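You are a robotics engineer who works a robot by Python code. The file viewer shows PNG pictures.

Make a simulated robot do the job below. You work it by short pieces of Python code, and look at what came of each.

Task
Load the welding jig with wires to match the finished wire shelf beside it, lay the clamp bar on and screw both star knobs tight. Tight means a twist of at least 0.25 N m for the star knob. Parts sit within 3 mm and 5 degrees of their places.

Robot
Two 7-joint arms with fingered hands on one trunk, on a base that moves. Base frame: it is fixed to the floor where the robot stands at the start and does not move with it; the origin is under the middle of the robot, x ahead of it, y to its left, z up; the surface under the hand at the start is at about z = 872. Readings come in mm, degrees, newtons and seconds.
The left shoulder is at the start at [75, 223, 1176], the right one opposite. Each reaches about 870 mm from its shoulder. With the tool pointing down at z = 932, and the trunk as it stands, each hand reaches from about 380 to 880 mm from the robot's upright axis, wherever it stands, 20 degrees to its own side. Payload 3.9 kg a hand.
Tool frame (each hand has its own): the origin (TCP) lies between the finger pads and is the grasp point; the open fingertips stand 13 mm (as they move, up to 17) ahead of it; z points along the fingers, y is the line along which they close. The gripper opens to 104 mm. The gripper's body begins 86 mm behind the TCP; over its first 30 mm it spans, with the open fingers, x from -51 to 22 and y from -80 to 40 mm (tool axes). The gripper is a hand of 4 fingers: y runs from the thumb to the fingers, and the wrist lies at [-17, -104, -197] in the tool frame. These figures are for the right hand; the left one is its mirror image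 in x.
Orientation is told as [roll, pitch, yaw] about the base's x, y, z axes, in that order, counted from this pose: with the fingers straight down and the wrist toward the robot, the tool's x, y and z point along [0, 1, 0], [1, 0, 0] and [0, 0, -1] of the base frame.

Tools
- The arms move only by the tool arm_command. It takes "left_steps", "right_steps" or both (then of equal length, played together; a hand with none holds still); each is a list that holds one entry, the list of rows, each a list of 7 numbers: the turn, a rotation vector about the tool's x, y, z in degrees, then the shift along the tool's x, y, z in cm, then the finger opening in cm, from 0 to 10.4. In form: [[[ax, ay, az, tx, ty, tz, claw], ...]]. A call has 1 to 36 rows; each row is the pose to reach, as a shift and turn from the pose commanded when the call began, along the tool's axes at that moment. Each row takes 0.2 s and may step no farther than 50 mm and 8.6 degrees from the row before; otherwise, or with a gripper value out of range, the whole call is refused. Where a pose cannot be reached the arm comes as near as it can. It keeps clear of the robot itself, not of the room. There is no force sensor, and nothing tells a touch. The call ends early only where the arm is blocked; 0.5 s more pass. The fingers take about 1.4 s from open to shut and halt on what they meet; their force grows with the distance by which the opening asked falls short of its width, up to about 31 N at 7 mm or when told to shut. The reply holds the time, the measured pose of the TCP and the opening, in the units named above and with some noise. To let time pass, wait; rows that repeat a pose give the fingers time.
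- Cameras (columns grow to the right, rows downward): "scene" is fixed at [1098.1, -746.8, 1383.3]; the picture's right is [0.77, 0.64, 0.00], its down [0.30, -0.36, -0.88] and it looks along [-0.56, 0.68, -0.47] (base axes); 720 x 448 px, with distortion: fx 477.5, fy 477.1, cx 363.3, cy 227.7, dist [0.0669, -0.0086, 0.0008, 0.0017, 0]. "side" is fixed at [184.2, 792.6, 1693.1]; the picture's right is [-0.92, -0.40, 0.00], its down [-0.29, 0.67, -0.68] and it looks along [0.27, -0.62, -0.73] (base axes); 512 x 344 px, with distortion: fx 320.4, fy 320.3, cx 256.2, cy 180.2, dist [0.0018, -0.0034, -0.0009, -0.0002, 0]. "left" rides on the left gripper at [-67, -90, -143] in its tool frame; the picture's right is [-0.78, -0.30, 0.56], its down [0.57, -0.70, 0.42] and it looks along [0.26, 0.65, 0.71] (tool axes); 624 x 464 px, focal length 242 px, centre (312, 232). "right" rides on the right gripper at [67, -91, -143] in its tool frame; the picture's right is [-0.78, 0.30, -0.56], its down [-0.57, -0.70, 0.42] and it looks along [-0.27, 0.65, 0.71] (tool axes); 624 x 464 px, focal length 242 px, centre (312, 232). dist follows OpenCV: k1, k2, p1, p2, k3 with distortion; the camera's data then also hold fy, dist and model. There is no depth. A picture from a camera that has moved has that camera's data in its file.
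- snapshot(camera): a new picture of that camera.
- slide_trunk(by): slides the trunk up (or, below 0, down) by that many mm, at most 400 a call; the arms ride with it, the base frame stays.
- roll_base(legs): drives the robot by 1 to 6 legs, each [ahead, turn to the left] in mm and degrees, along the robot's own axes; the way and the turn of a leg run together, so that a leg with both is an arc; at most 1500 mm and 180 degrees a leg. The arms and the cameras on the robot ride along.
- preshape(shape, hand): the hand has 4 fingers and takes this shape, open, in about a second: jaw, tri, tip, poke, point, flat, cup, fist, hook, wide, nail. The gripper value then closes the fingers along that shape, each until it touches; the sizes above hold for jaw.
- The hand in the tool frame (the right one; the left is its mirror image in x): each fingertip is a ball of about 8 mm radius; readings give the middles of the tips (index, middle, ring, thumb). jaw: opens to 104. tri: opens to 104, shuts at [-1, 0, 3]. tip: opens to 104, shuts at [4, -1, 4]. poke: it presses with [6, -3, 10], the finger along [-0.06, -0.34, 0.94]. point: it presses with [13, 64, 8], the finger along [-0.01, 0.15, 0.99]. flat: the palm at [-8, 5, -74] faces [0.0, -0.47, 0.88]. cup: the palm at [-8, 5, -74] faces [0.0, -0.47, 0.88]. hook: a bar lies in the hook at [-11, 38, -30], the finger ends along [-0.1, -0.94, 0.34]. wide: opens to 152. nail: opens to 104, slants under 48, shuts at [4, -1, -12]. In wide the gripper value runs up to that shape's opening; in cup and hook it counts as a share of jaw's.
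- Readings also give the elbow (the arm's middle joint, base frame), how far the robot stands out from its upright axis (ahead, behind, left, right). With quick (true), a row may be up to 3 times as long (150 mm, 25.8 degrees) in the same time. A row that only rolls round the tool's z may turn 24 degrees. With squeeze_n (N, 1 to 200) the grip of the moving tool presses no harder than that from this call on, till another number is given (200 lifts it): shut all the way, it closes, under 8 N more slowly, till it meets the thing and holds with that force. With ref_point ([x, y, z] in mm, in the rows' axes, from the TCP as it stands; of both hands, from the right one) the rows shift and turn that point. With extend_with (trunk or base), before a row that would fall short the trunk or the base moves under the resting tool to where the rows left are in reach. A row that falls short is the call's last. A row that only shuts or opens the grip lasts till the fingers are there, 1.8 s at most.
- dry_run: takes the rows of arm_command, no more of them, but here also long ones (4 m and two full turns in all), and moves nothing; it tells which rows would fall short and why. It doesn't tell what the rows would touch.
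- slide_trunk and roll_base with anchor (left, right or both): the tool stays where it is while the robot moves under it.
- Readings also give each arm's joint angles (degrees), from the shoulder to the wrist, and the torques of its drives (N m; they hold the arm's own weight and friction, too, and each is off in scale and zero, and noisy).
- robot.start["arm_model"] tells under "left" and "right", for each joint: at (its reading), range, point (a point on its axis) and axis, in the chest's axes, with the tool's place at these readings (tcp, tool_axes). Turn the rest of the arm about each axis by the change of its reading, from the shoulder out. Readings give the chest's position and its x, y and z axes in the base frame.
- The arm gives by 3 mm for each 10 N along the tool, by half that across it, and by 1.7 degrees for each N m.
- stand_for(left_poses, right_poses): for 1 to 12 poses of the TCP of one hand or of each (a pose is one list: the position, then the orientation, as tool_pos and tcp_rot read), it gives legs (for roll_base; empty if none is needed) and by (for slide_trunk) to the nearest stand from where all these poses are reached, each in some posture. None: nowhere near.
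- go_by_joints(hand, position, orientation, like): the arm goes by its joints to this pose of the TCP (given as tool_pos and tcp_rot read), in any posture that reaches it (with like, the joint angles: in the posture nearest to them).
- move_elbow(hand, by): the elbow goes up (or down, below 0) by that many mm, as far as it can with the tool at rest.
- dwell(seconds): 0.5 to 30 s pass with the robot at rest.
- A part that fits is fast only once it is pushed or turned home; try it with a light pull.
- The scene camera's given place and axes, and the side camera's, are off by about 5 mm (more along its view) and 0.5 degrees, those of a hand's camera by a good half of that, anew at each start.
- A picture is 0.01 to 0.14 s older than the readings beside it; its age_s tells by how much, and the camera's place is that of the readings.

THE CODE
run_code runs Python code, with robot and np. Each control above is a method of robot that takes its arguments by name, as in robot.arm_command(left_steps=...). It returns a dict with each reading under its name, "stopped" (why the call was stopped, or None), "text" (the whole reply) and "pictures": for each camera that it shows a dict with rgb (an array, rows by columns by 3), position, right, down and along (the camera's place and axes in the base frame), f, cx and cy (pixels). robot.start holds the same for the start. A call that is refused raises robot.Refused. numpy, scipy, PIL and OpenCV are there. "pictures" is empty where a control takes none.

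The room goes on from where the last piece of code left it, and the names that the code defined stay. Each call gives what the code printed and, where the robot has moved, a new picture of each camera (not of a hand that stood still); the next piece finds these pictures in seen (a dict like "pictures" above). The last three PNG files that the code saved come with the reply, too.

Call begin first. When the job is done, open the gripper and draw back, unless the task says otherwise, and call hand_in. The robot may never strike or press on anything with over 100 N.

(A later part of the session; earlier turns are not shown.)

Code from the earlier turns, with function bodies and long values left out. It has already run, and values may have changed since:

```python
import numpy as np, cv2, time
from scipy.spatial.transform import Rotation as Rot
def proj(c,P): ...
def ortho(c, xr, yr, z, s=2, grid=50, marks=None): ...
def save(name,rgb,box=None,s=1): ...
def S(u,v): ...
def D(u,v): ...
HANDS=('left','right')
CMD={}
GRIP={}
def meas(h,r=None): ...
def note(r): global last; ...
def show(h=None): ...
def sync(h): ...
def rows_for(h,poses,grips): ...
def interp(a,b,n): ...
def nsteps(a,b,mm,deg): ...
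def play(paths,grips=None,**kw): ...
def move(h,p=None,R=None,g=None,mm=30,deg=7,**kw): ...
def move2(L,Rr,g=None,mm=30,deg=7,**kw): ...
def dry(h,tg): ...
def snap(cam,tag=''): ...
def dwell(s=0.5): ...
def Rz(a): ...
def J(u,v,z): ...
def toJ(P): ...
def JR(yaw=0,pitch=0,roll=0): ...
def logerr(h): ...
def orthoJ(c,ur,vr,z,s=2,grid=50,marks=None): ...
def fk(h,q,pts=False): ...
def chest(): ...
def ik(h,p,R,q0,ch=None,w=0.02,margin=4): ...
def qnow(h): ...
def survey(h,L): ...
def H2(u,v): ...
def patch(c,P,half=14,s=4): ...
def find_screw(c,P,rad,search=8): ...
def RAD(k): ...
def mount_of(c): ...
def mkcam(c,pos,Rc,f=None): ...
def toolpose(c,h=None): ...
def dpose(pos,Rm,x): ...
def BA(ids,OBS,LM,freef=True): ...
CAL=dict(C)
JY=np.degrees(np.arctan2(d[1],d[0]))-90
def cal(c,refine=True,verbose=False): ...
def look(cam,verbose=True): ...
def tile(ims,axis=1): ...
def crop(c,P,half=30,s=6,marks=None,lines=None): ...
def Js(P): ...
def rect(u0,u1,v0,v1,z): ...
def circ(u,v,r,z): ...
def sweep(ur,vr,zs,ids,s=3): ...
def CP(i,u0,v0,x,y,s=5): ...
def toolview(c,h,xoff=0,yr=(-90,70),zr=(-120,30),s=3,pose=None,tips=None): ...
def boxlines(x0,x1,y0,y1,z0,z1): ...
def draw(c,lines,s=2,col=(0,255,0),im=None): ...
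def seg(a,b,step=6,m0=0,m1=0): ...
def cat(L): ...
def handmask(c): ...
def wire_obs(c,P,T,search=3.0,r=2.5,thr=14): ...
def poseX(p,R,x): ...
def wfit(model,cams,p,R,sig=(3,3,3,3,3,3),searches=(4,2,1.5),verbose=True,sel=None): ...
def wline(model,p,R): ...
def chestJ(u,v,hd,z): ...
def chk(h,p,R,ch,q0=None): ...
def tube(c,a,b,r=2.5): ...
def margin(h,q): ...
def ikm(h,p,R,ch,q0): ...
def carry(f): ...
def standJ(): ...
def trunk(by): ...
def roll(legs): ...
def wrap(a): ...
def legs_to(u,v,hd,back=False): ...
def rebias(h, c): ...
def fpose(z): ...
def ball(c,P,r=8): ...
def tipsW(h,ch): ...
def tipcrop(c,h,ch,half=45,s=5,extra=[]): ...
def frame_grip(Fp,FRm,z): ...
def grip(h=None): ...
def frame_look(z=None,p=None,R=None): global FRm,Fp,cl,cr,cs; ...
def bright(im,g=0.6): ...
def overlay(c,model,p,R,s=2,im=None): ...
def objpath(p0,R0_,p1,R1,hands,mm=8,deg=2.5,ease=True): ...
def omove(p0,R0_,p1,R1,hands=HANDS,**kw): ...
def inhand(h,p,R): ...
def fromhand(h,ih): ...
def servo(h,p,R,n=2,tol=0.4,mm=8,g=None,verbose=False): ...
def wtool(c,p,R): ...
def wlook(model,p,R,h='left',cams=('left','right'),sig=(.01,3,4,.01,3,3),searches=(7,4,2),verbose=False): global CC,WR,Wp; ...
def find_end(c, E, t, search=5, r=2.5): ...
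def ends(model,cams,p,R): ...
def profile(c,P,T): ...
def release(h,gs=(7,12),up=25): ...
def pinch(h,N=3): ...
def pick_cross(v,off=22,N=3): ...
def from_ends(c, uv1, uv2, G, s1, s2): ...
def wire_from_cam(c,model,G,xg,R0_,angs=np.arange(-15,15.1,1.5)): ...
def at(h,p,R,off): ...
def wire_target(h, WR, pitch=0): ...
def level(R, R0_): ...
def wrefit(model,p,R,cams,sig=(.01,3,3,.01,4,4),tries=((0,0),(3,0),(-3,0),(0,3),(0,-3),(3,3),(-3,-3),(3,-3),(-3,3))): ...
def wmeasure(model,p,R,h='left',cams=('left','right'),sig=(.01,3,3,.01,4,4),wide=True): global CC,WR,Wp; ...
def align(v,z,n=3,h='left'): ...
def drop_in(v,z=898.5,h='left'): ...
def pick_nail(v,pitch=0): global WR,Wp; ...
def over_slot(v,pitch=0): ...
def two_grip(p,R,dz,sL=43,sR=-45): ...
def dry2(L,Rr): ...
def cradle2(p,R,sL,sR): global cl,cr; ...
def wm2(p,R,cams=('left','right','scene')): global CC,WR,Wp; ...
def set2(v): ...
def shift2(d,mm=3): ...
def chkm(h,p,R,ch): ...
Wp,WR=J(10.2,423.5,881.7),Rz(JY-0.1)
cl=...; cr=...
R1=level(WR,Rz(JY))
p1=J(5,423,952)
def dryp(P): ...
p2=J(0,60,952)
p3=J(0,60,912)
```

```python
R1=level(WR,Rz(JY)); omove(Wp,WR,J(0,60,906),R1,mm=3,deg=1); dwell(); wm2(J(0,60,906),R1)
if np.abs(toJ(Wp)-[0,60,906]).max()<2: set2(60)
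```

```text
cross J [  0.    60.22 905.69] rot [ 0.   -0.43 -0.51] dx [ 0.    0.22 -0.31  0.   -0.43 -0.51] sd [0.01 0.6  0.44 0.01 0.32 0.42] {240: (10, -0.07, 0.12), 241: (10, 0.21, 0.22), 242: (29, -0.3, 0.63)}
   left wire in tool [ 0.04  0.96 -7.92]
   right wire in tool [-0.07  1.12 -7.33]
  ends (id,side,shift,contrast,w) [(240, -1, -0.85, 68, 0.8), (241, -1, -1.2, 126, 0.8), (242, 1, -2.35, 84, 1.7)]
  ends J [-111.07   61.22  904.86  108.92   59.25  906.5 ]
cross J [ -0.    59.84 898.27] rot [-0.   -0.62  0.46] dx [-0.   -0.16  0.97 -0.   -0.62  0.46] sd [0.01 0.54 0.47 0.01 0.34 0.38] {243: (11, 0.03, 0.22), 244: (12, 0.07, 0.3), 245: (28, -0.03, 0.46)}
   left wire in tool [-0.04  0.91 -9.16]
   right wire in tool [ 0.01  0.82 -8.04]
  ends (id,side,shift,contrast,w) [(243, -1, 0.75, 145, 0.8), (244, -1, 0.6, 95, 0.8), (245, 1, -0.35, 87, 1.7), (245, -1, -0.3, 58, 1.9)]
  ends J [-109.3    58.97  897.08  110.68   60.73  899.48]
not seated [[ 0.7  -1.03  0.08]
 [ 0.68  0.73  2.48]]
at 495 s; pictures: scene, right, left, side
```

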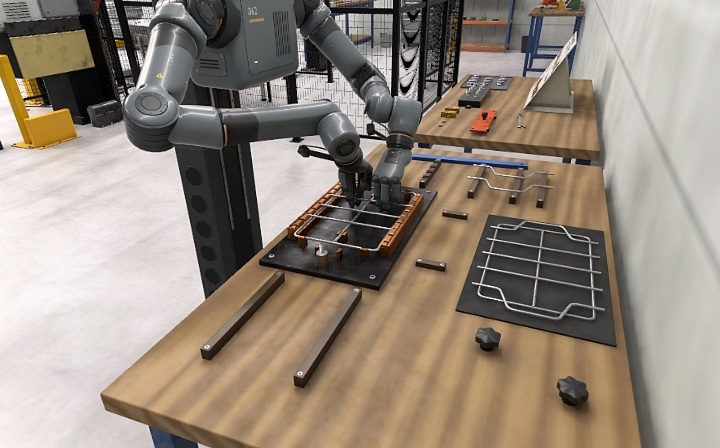

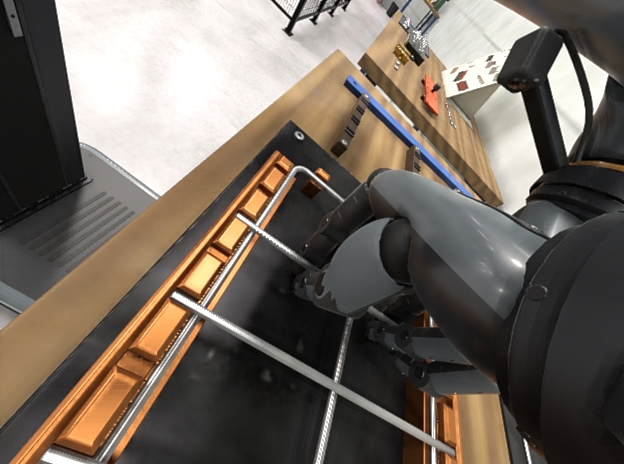

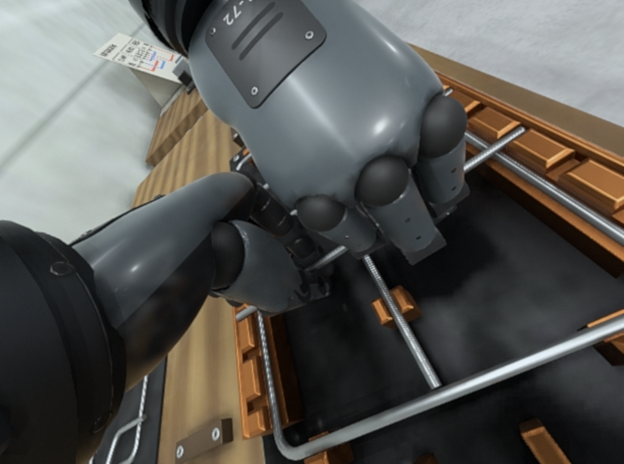

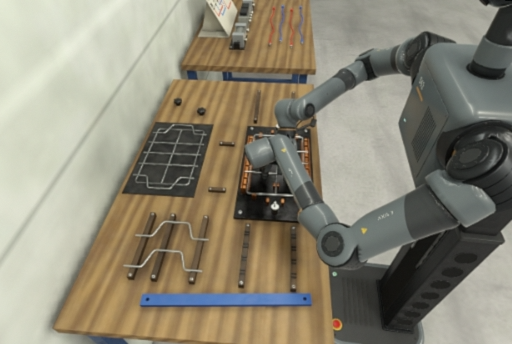

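```python
for g in (4,8,13): play({h:[CMD[h]]*3 for h in HANDS},{'left':g,'right':g})
shift2([0,0,50],6)
move2((J(90,190,975),JR(-90)),(J(40,-70,975),JR(90)))
dwell(); wm2(J(0,60,896.6),Rz(JY))
cams=list(CC.values())
for v in (0,-60): wfit('cross',cams,J(0,v,896.5),Rz(JY),sig=(.01,3,3,.01,3,3),searches=(3,2))
save('b.png',tile([orthoJ(CC[k],(-130,130),(-190,190),896.5,3,20) for k in HANDS],0))
hc=[CAL[i] for i in (9,12,22,23,24,25,27,31)]
H1=wfit('handle',hc,J(302.5,331,881),Rz(JY+180),searches=(5,3,2)); H2_=wfit('handle',hc,J(302.5,431,881),Rz(JY+180),searches=(5,3,2))
```

```text
cross J [ -0.    59.62 897.22] rot [-0.    0.02 -0.19] dx [-0.   -0.38  0.62  0.    0.02 -0.19] sd [0.01 0.24 0.22 0.01 0.21 0.24] {246: (51, -0.0, 0.11), 247: (39, 0.01, 0.08), 248: (45, 0.0, 0.32)}
   left wire in tool [ -0.77 129.91  78.52]
   right wire in tool [  0.04 129.24  79.05]
  ends (id,side,shift,contrast,w) [(246, -1, 0.7, 123, 1.1), (247, -1, 0.95, 112, 1.0), (248, 1, 4.15, 44, 1.7), (248, -1, 0.8, 68, 1.9)]
  ends J [-109.17   59.99  897.25  110.83   59.24  897.18]
cross J [ -0.    -0.51 897.2 ] rot [ 0.   -0.01 -0.22] dx [-0.   -0.51  0.7  -0.   -0.01 -0.22] sd [0.01 0.25 0.22 0.01 0.21 0.25] {246: (52, -0.02, 0.12), 247: (37, -0.08, 0.1), 248: (52, -0.07, 0.3)}
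cross J [ -0.   -60.7  897.23] rot [-0.    0.05 -0.25] dx [-0.   -0.7   0.73 -0.    0.05 -0.25] sd [0.01 0.22 0.23 0.01 0.22 0.24] {246: (51, -0.0, 0.11), 247: (39, -0.01, 0.18), 248: (53, -0.01, 0.29)}
handle J [300.73 330.31 881.55] rot [ -0.08  -0.03 179.99] dx [-1.77 -0.69  0.55  0.08  0.03 -0.01] sd [0.23 0.11 0.34 0.47 0.18 0.11] {9: (73, -0.0, 0.1), 12: (61, -0.1, 0.1), 22: (73, -0.01, 0.1), 23: (73, -0.0, 0.1), 24: (73, 0.1, 0.1), 25: (58, -0.0, 0.1), 27: (35, -0.0, 0.1), 31: (73, -0.0, 0.2)}
handle J [300.53 430.33 881.92] rot [ -0.26  -0.11 179.98] dx [-1.97 -0.67  0.92  0.26  0.11 -0.02] sd [0.29 0.12 0.54 0.66 0.27 0.12] {9: (73, -0.0, 0.1), 12: (42, -0.11, 0.2), 22: (73, 0.1, 0.2), 23: (61, -0.0, 0.1), 24: (73, -0.0, 0.1), 25: (40, -0.1, 0.2), 31: (53, -0.01, 0.2)}
at 503 s; pictures: scene, right, left, side, b.png
```

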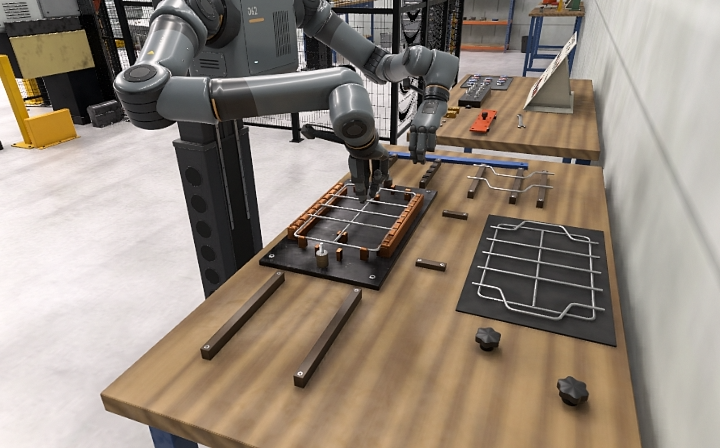

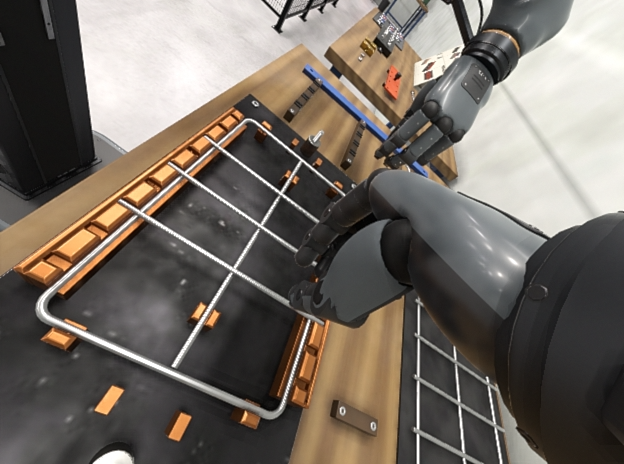

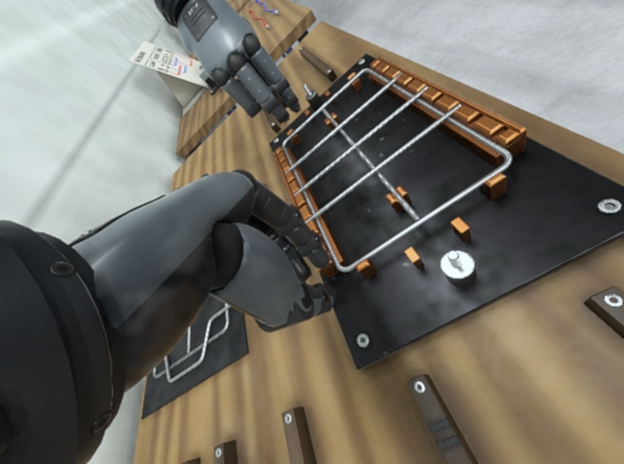

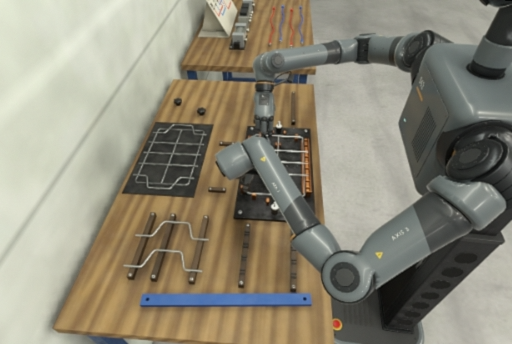

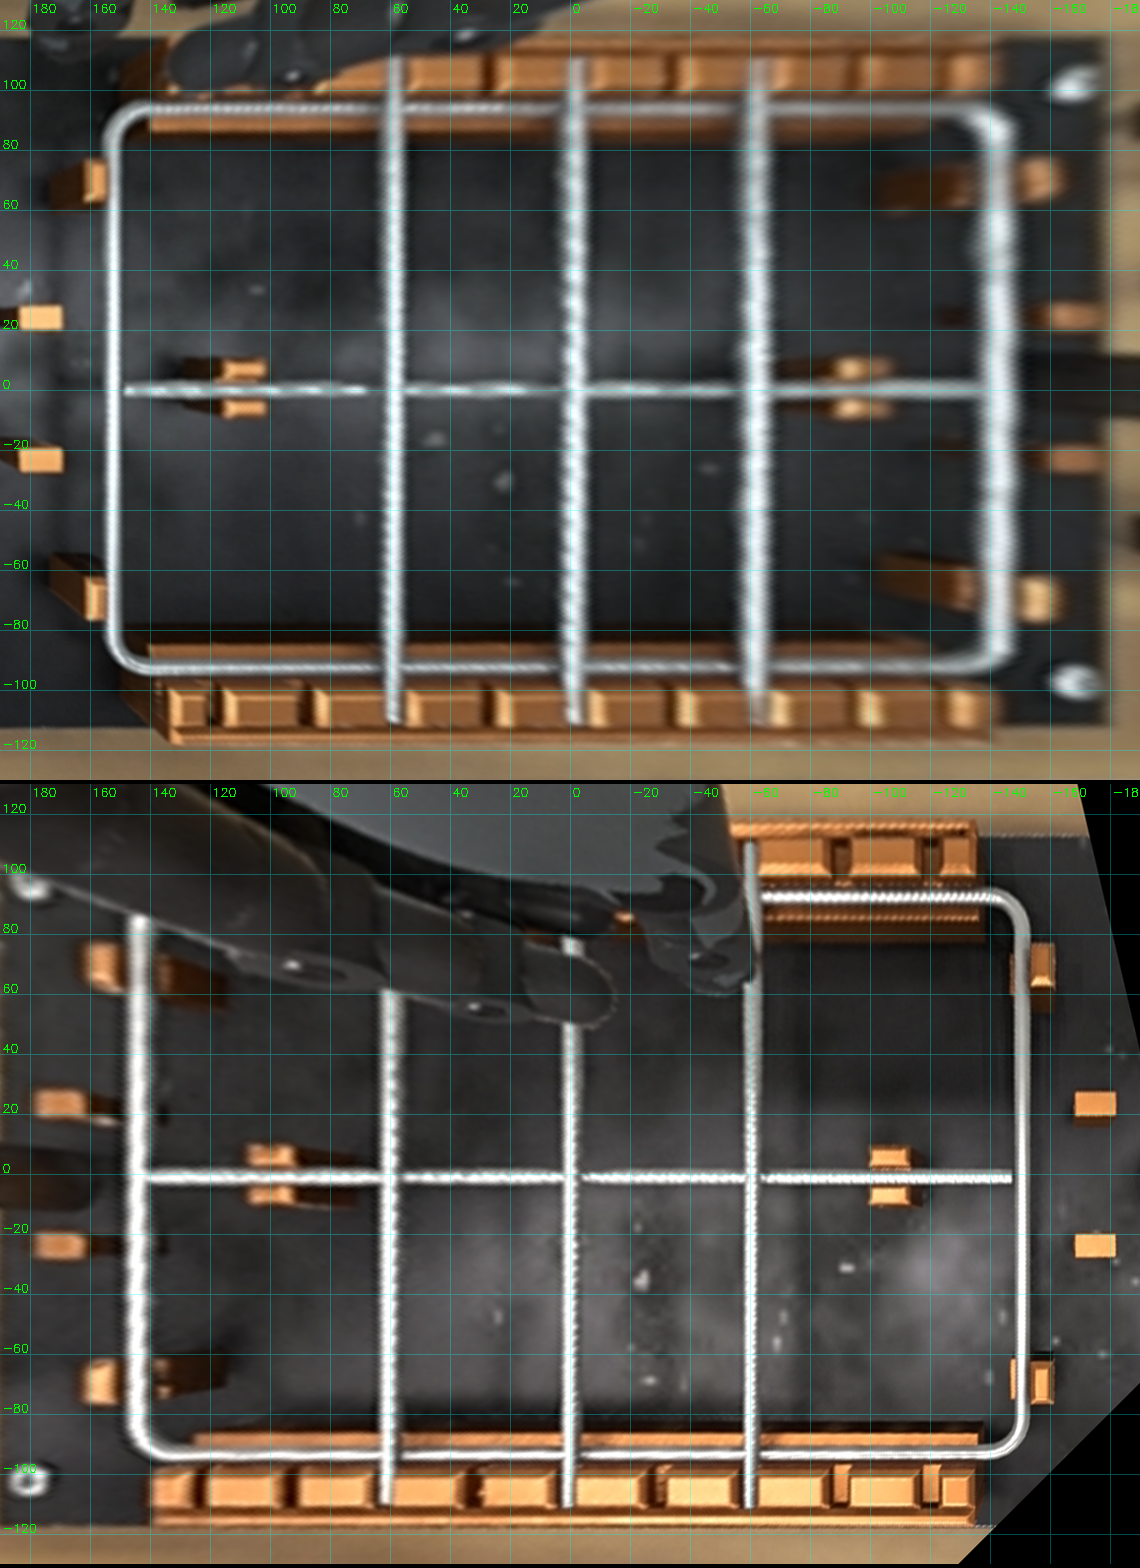

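```python
move2((J(100,400,1010),JR(-90)),(J(80,60,1000),JR(90)))
roll([[100,3.2]]); dwell()
cl=look('left'); cr=look('right'); rebias('left',cl); rebias('right',cr)
L=[(J(300,500,1000),JR(-90))]; Rr=[(J(291,275.3,925),JR(90))]
print(dry2(L+L,Rr+[(J(291,275.3,875.3),JR(90))]))
```

```text
left meas-cmd [ 0.63 -2.94 -0.2   0.04 -0.09  0.1 ]
right meas-cmd [-0.08 -1.91 -1.7  -0.02  0.32 -0.2 ]
stand [-342.98  209.01    0.06] z 1294.1
img 249 left screws ['A', 'C', 'D', 'r0', 'r1', 'r2', 'r4', 'r7', 'r8', 'r9', 's0', 's1', 's3'] corr [-0.67 -0.56  0.77 -0.03  0.08  0.02] true-cmd(J) [-1.85 -1.52  0.77] [-0.   -0.02  0.07]
img 250 right screws ['C', 'D', 'r0', 'r1', 'r2', 'r3', 'r9', 's0', 's1'] corr [-0.31 -1.82  0.46 -0.    0.13 -0.04] true-cmd(J) [-2.1  -2.11  0.46] [ 0.09  0.18 -0.14]
every row is in reach
left fingertips at the last pose, as now bent (base frame): [[570.0, 560.0, 997.0], [588.0, 566.0, 997.0], [599.0, 592.0, 1055.0], [569.0, 590.0, 998.0]]
right fingertips at the last pose, as now bent (base frame): [[625.0, 372.0, 871.0], [643.0, 378.0, 871.0], [668.0, 364.0, 930.0], [642.0, 346.0, 872.0]]
True
at 508 s; pictures: scene, right, left, side
```

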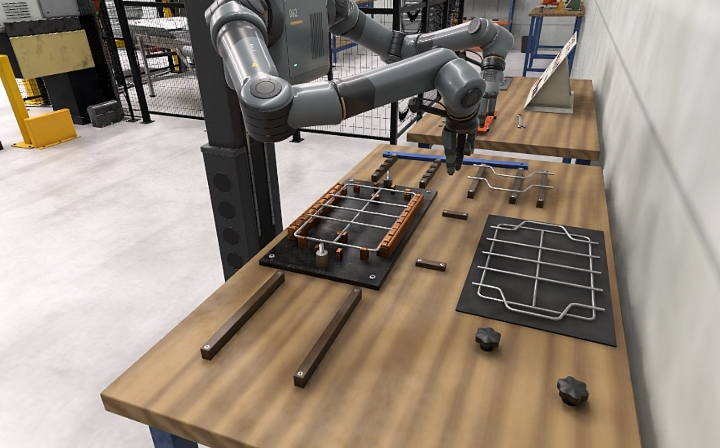

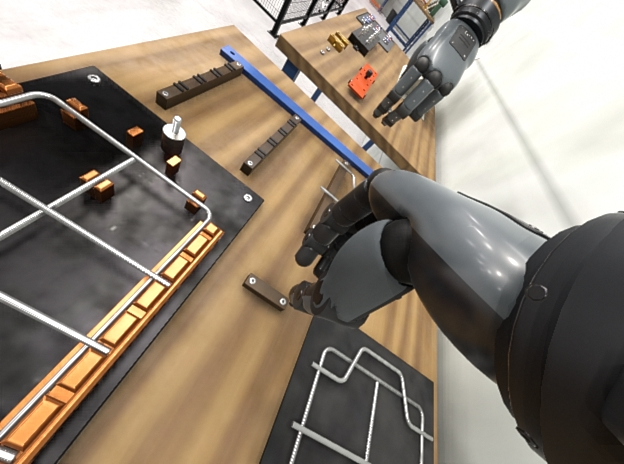

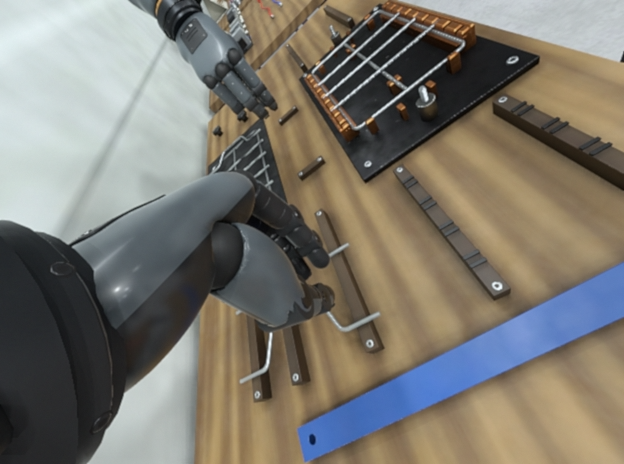

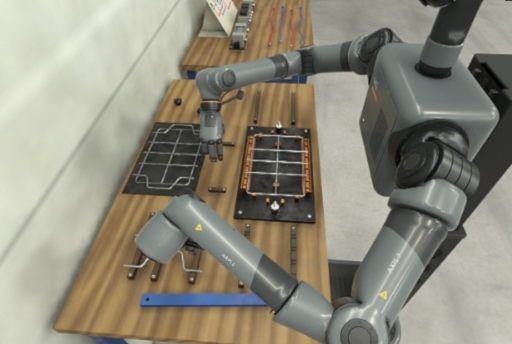

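```python
def hlook(p,R,h,cams=('left','right','scene'),sig=(3,4,4,10,4,4),searches=(6,4,2,1.5)):
    global Hp,HR,CC
    CC={k:look(k,False) for k in cams}; cs_=list(CC.values())
    Hp,HR=wfit('handle',cs_,p,R,sig=sig,searches=searches); hinfo(h)
def hinfo(h):
    tp,tR=CC[h]['true']; fl=Hp+55*HR[:,1]; y=HR[:,1]@Rz(JY); E=toJ(np.array([Hp-110*HR[:,0],Hp+110*HR[:,0]])); E=E[np.argsort(E[:,0])]
    print('  flat in tool',tR.T@(fl-tp),'theta(from -v) %.1f'%np.degrees(np.arctan2(y[2],-y[1])),'ends',E.ravel())
def hR(theta):  # bulge direction: theta=0 toward -v, 90 up, 180 toward +v
    return Rz(JY)@Rot.from_euler('x',-theta,degrees=True).as_matrix()@Rz(180)
def hshow(s=3):
    ims=[]
    for k,c in CC.items():
        sc_=s if k in HANDS else 2*s; im=overlay(c,'handle',Hp,HR,sc_); uv=proj(c,Hp+25*HR[:,1])*sc_; w=330 if k in HANDS else 270
        x0=int(np.clip(uv[0]-w,0,im.shape[1]-2*w)); y0=int(np.clip(uv[1]-300,0,im.shape[0]-600)); ims.append(im[y0:y0+600,x0:x0+2*w])
    save('a.png',tile(ims))
move2((J(330,480,975),JR(-90)),(J(291,275.3,930),JR(90)),g=14); move('right',J(291,275.3,900),mm=10); dwell()
hlook(*H1,'right')
c=servo('right',J(290.5,275.3,895),JR(90),n=2)
move('right',J(290.5,275.3,875.3),mm=4); dwell(); c=look('right'); print(toJ(c['true'][0]))
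if abs(toJ(c['true'][0])[2]-875.3)<1.5:
    play({'right':[CMD['right']]*3},{'right':6}); play({'right':[CMD['right']]*5},{'right':0},squeeze_n=4); grip('right')
    hlook(Hp,HR,'right'); hshow()
```

```text
handle J [300.38 329.8  882.38] rot [ -0.39  -0.03 179.96] dx [-0.35 -0.51  0.83  0.31  0.   -0.04] sd [0.36 0.53 0.47 0.71 0.31 0.42] {251: (38, 0.08, 0.18), 252: (30, -0.03, 0.1), 253: (67, 0.0, 0.47)}
  flat in tool [-9.56 -1.06 16.71] theta(from -v) -0.4 ends [190.38 329.88 882.45 410.38 329.71 882.32]
servo right err J [-0.07  0.48 -0.01] rot [ 0.19 -0.14 -0.03] screws 6
img 256 right screws ['r2', 'r4', 'r5', 'r6', 'r9'] corr [-0.31  0.15  0.46  0.07 -0.04 -0.02] true-cmd(J) [-0.87  0.34  1.31] [ 0.2  -0.16 -0.01]
[289.63 275.64 876.61]
right w 0.1 [[6.9, 4.3, 3.5], [-10.7, 3.8, 3.6], [0.2, -5.9, 2.2]]
handle J [300.02 330.84 882.29] rot [   1.55   -0.02 -179.72] dx [-0.36  1.05 -0.1  -1.94 -0.02  0.32] sd [0.42 0.7  0.51 0.8  0.32 0.5 ] {257: (36, -0.14, 0.31), 258: (26, 0.0, 0.19), 259: (67, 0.17, 0.38)}
  flat in tool [-10.63   0.26  -7.22] theta(from -v) 1.6 ends [190.02 330.31 882.32 410.02 331.38 882.25]
at 519 s; pictures: scene, right, left, side, a.png
```

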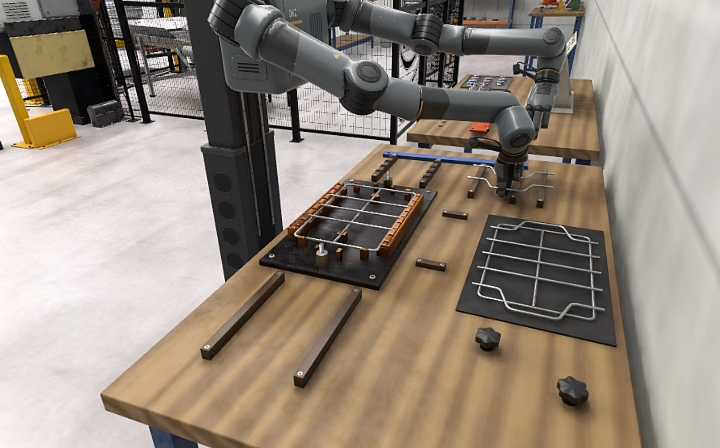

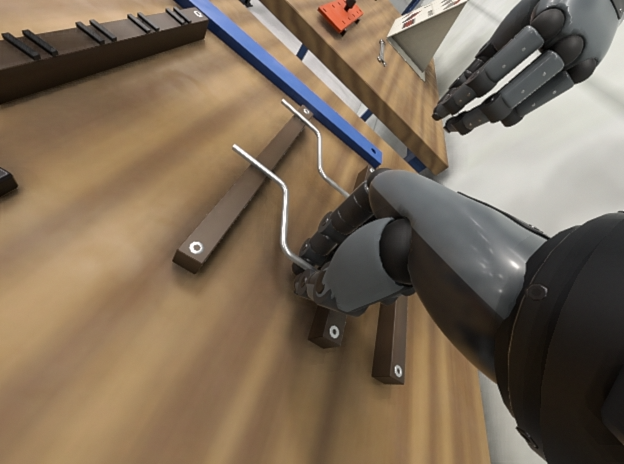

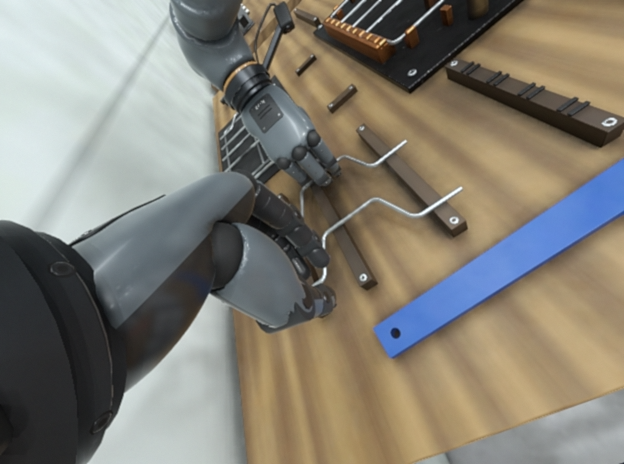

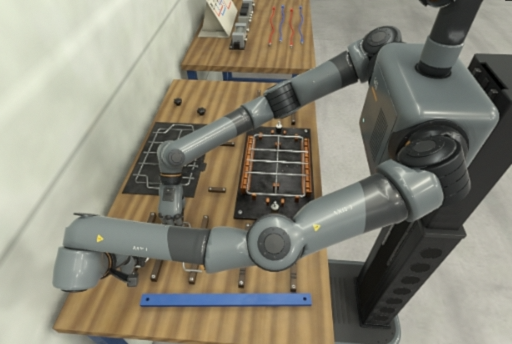

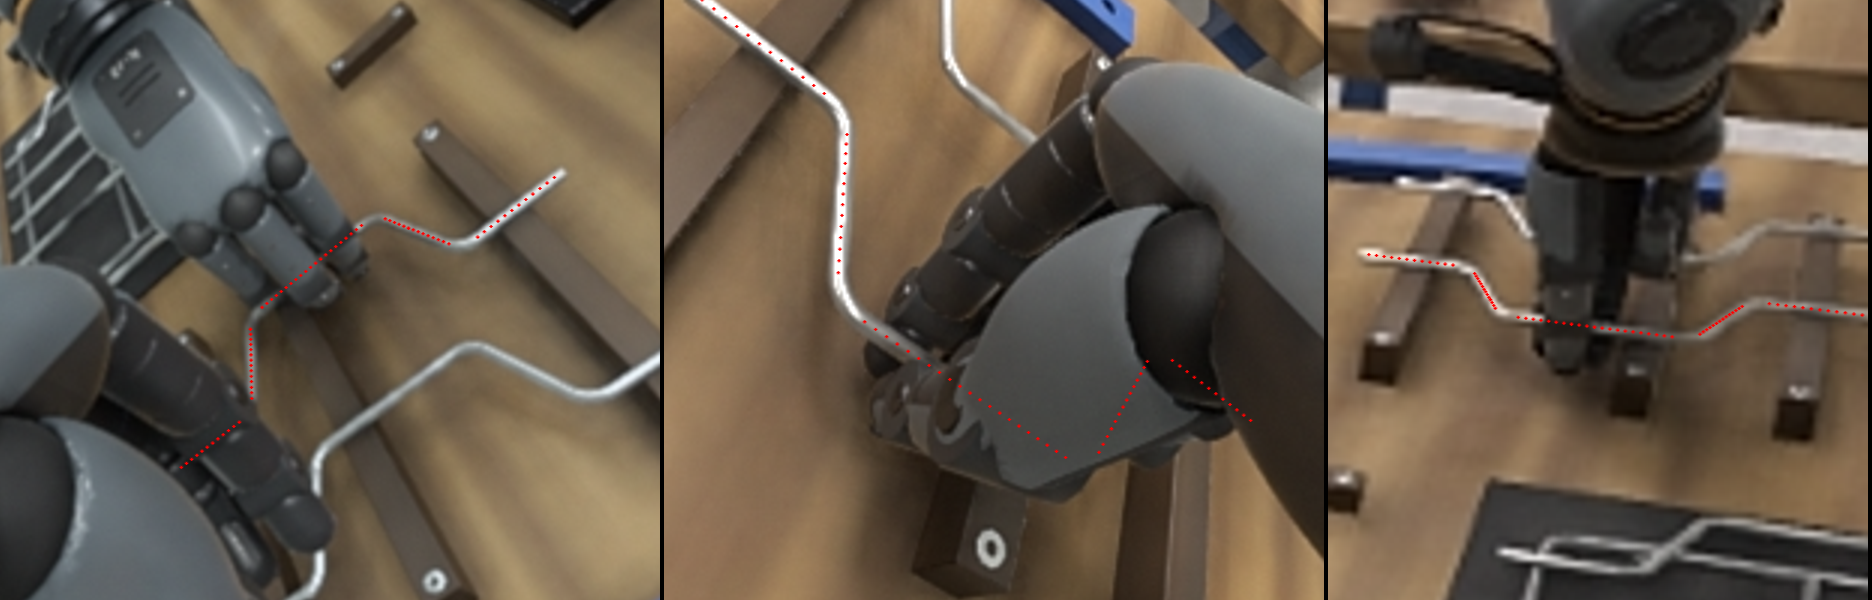

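```python
def arc(h,th0,th1,r0=55,r1=55,step=4):
    n=max(1,int(np.ceil(abs(th1-th0)/step))); f=lambda th,r:Rz(JY)@np.array([0,-r*np.cos(np.radians(th)),r*np.sin(np.radians(th))])
    p0=CMD[h][0]-f(th0,r0)
    return play({h:[(p0+f(th0+(th1-th0)*t,r0+(r1-r0)*t),CMD[h][1]) for t in np.arange(1,n+1)/n]})
arc('right',1.6,72,55,54); dwell()
hlook(Hp,hR(72),'right'); hshow(); grip('right')
```

```text
handle J [298.71 330.59 882.14] rot [  74.72    0.08 -175.5 ] dx [-1.32 -0.26 -0.14 -2.72 -0.19  4.49] sd [0.61 1.17 0.51 1.74 0.39 0.8 ] {260: (29, 0.09, 0.1), 261: (12, -0.09, 0.25), 262: (34, 0.28, 0.36)}
  flat in tool [-9.47  1.44 -8.93] theta(from -v) 74.8 ends [189.04 321.96 881.99 408.37 339.21 882.3 ]
right w 0.1 [[6.9, 4.3, 3.5], [-10.7, 3.8, 3.6], [0.2, -5.9, 2.2]]
at 524 s; pictures: scene, right, side, a.png
```

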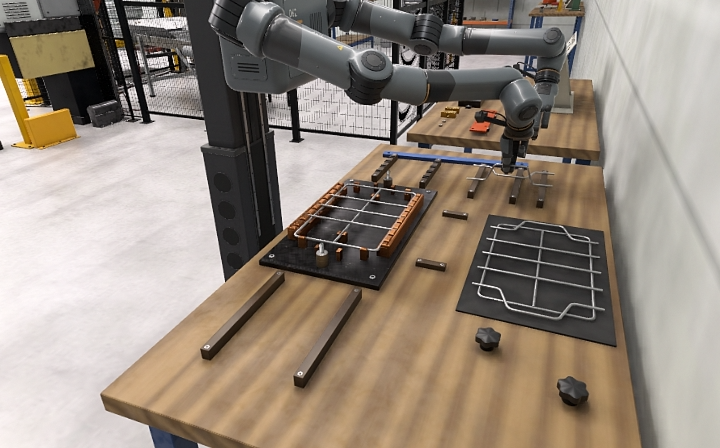

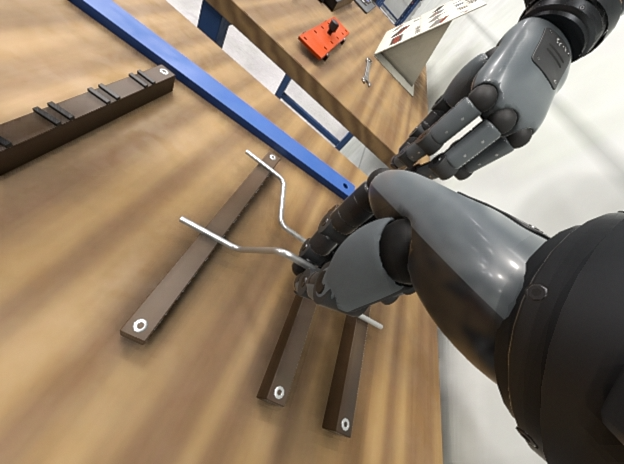

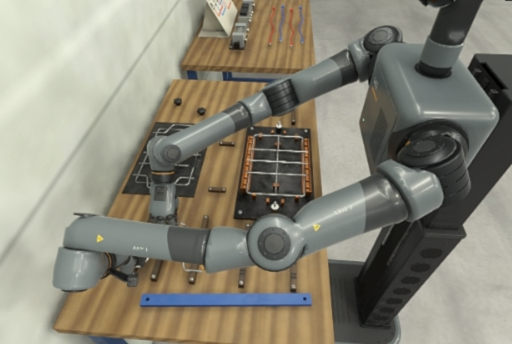

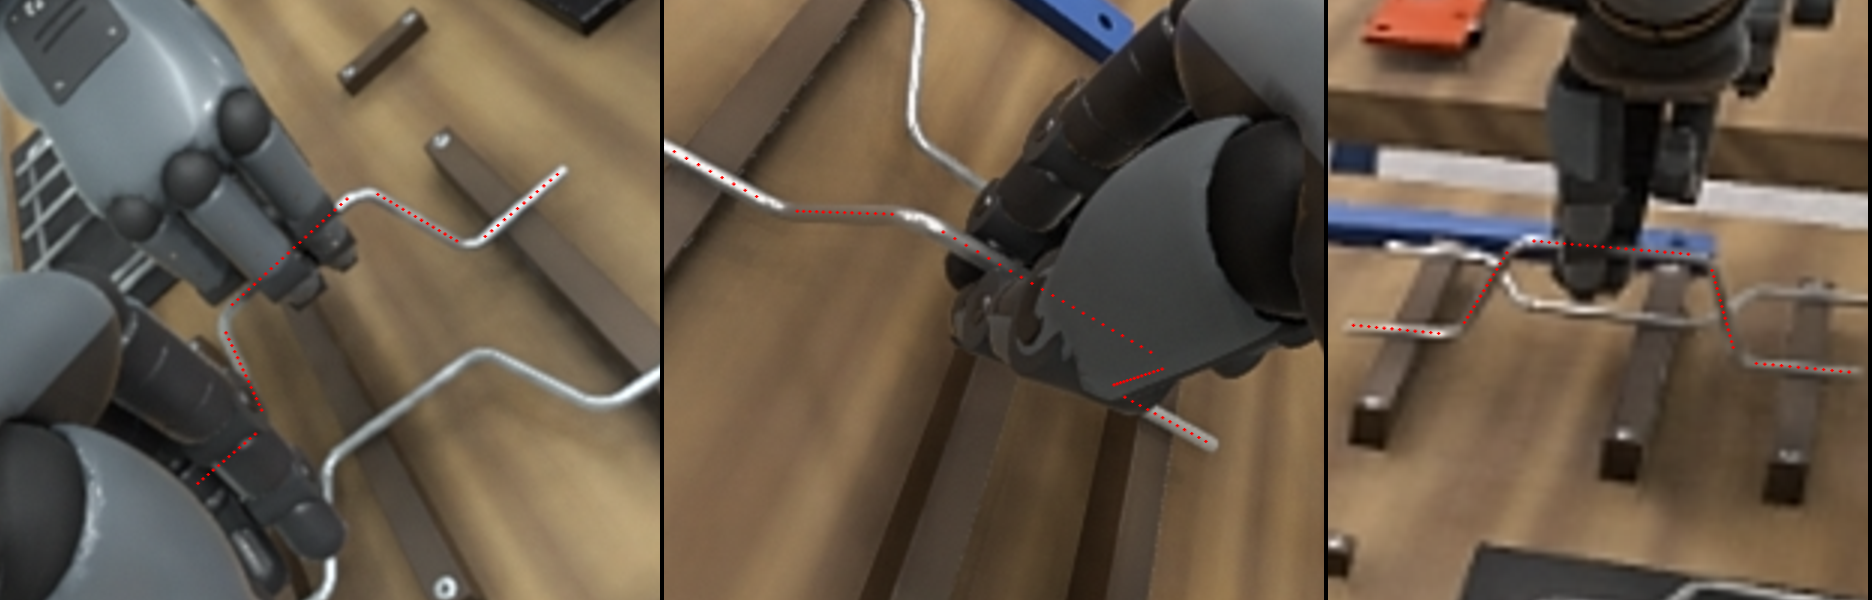

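```python
move('right',CMD['right'][0]+[0,0,-1.5],mm=2); move('right',CMD['right'][0]-HR[:,0]*8.0,mm=2); dwell()
hlook(Hp,HR,'right')
```

```text
handle J [298.39 330.88 882.13] rot [  72.12    0.02 -175.31] dx [-0.31  0.29 -0.02  2.59  0.27  0.2 ] sd [0.64 1.18 0.5  1.03 0.45 0.82] {263: (31, 0.0, 0.1), 264: (14, -0.03, 0.14), 265: (31, 0.26, 0.28)}
  flat in tool [ -2.48  -0.25 -10.99] theta(from -v) 72.2 ends [188.76 321.89 882.1  408.03 339.88 882.16]
at 526 s; pictures: scene, right, side
```

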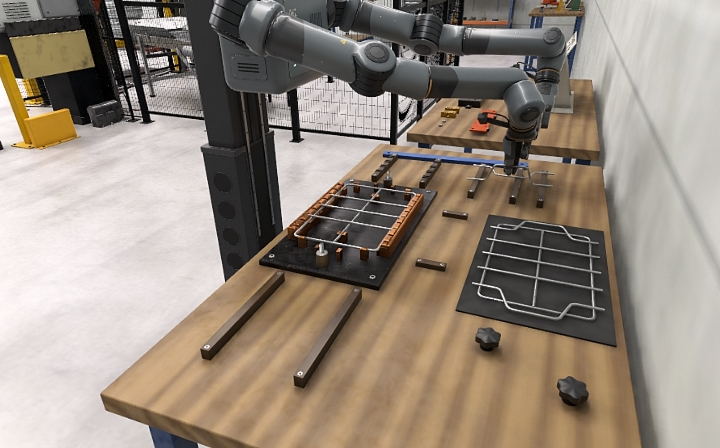

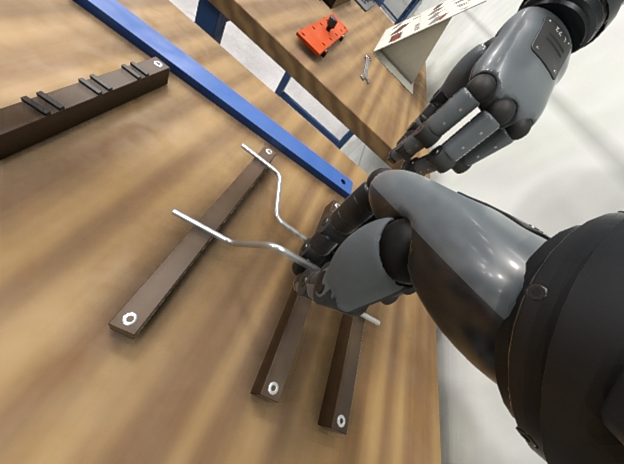

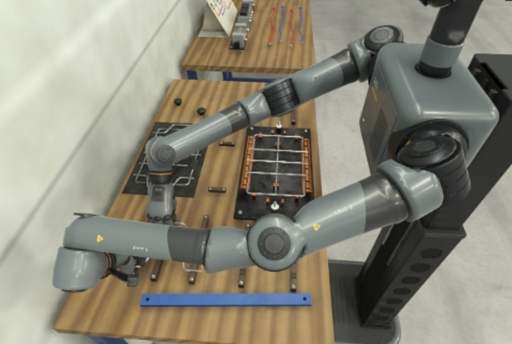

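```python
tp=CC['right']['true'][0]; d=np.array([Hp[0],Hp[1],Hp[2]+55-8.5])-tp; d-=(d@HR[:,0])*HR[:,0]; d+=-0.7*HR[:,0]
move('right',CMD['right'][0]+d,Rz(2.5)@CMD['right'][1],mm=3); move('right',CMD['right'][0]+[0,0,13],mm=2.5); dwell(2)
hlook(Hp+[0,0,12],Rz(3)@hR(90),'right'); hshow(); grip('right')
```

```text
handle J [299.46 327.37 895.75] rot [  90.44   -1.51 -174.14] dx [ 1.07 -3.52  1.62 -0.56  1.47  2.86] sd [0.94 1.34 0.55 1.25 0.47 0.89] {266: (19, 0.03, 0.37), 267: (15, -0.13, 0.18), 268: (33, 0.3, 0.41)}
  flat in tool [-4.94 -0.31 -8.86] theta(from -v) 90.6 ends [190.08 316.14 898.64 408.85 338.59 892.86]
right w 0.1 [[6.9, 4.3, 3.5], [-10.7, 3.8, 3.6], [0.2, -5.9, 2.2]]
at 532 s; pictures: scene, right, side, a.png
```

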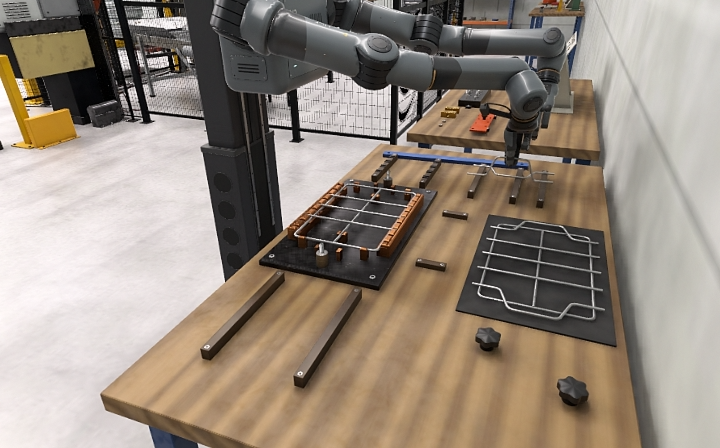

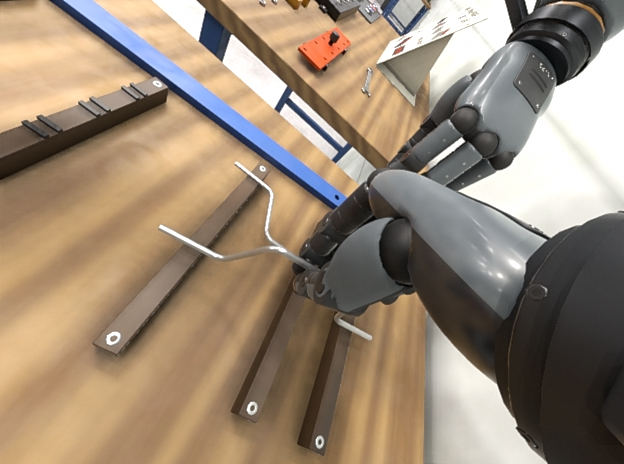

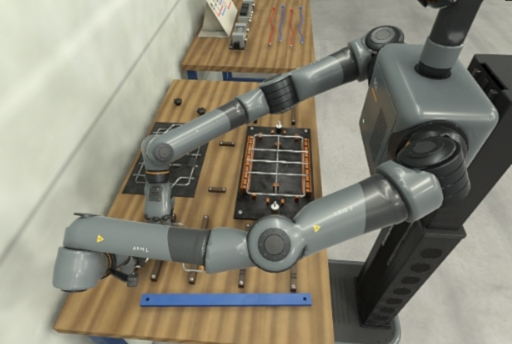

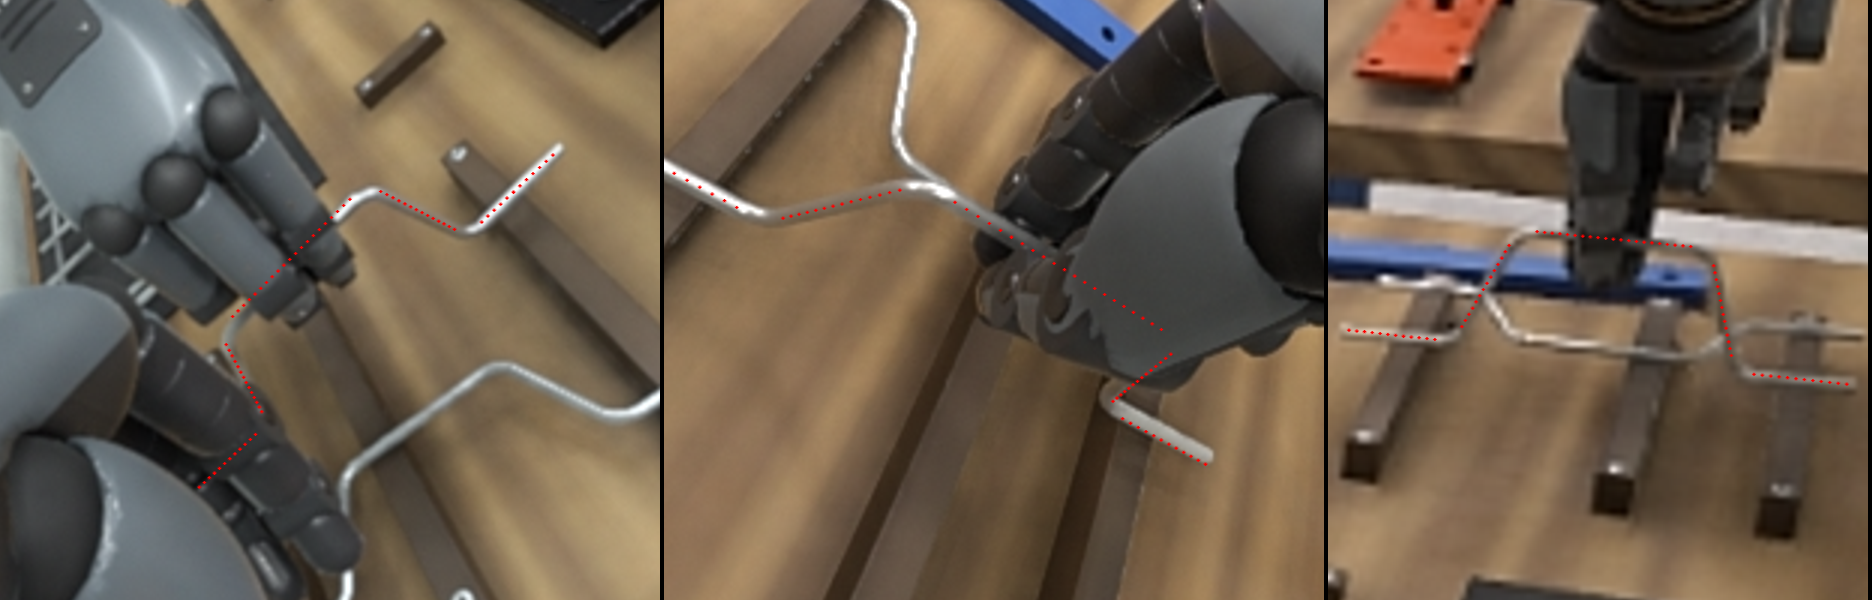

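```python
R1=level(HR,hR(90)); p1=J(299,320,945); omove(Hp,HR,p1,R1,hands=['right'],mm=8,deg=1)
p2=J(0,-120,945); omove(p1,R1,p2,R1,hands=['right'],mm=16); dwell(1)
p3=J(0,-120,915); omove(p2,R1,p3,R1,hands=['right'],mm=6)
t=[(J(150,250,1000),JR(-90)),(J(70,40,975),JR(-90))]; print(dry('left',t)[:200])
for x_ in t: move('left',*x_)
dwell(1); hlook(p3,R1,'right'); hshow(); show()
```

```text
every row is in reach
left fingertips at the last pose, as now bent (base frame): [[501.0, 50.0, 971.0], [519.0, 56.0, 971.0], [530.0, 82.0, 1029.0], [499.0, 81.0, 972.0]]
handle J [  -4.45 -119.37  915.28] rot [ 90.92  -1.36 176.88] dx [-4.45  0.63  0.28 -0.36  1.37 -3.12] sd [0.53 0.46 0.36 1.09 0.26 0.31] {269: (18, -0.09, 0.22), 270: (27, 0.13, 0.34), 271: (41, 0.01, 0.36)}
  flat in tool [-5.36 -0.39 -9.79] theta(from -v) 90.8 ends [-114.26 -113.39  917.88  105.36 -125.35  912.67]
left pos [504.7  67.7 975.3] rot [0.2, 0.3, -71.0] w 13.3 q [ 42.5  15.6 -58.2 106.   53.  -71.  -10.7] elb [ 247.3  421.8 1094.9]
right pos [ 480.5 -108.1  960.4] rot [-1.6, 0.0, 105.1] w 0.1 q [  1.  114.6 -30.7 128.2 143.1 -39.7 -92.2] elb [ 301.7 -344.4 1402.8]
at 554 s; pictures: scene, right, left, side, a.png
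```

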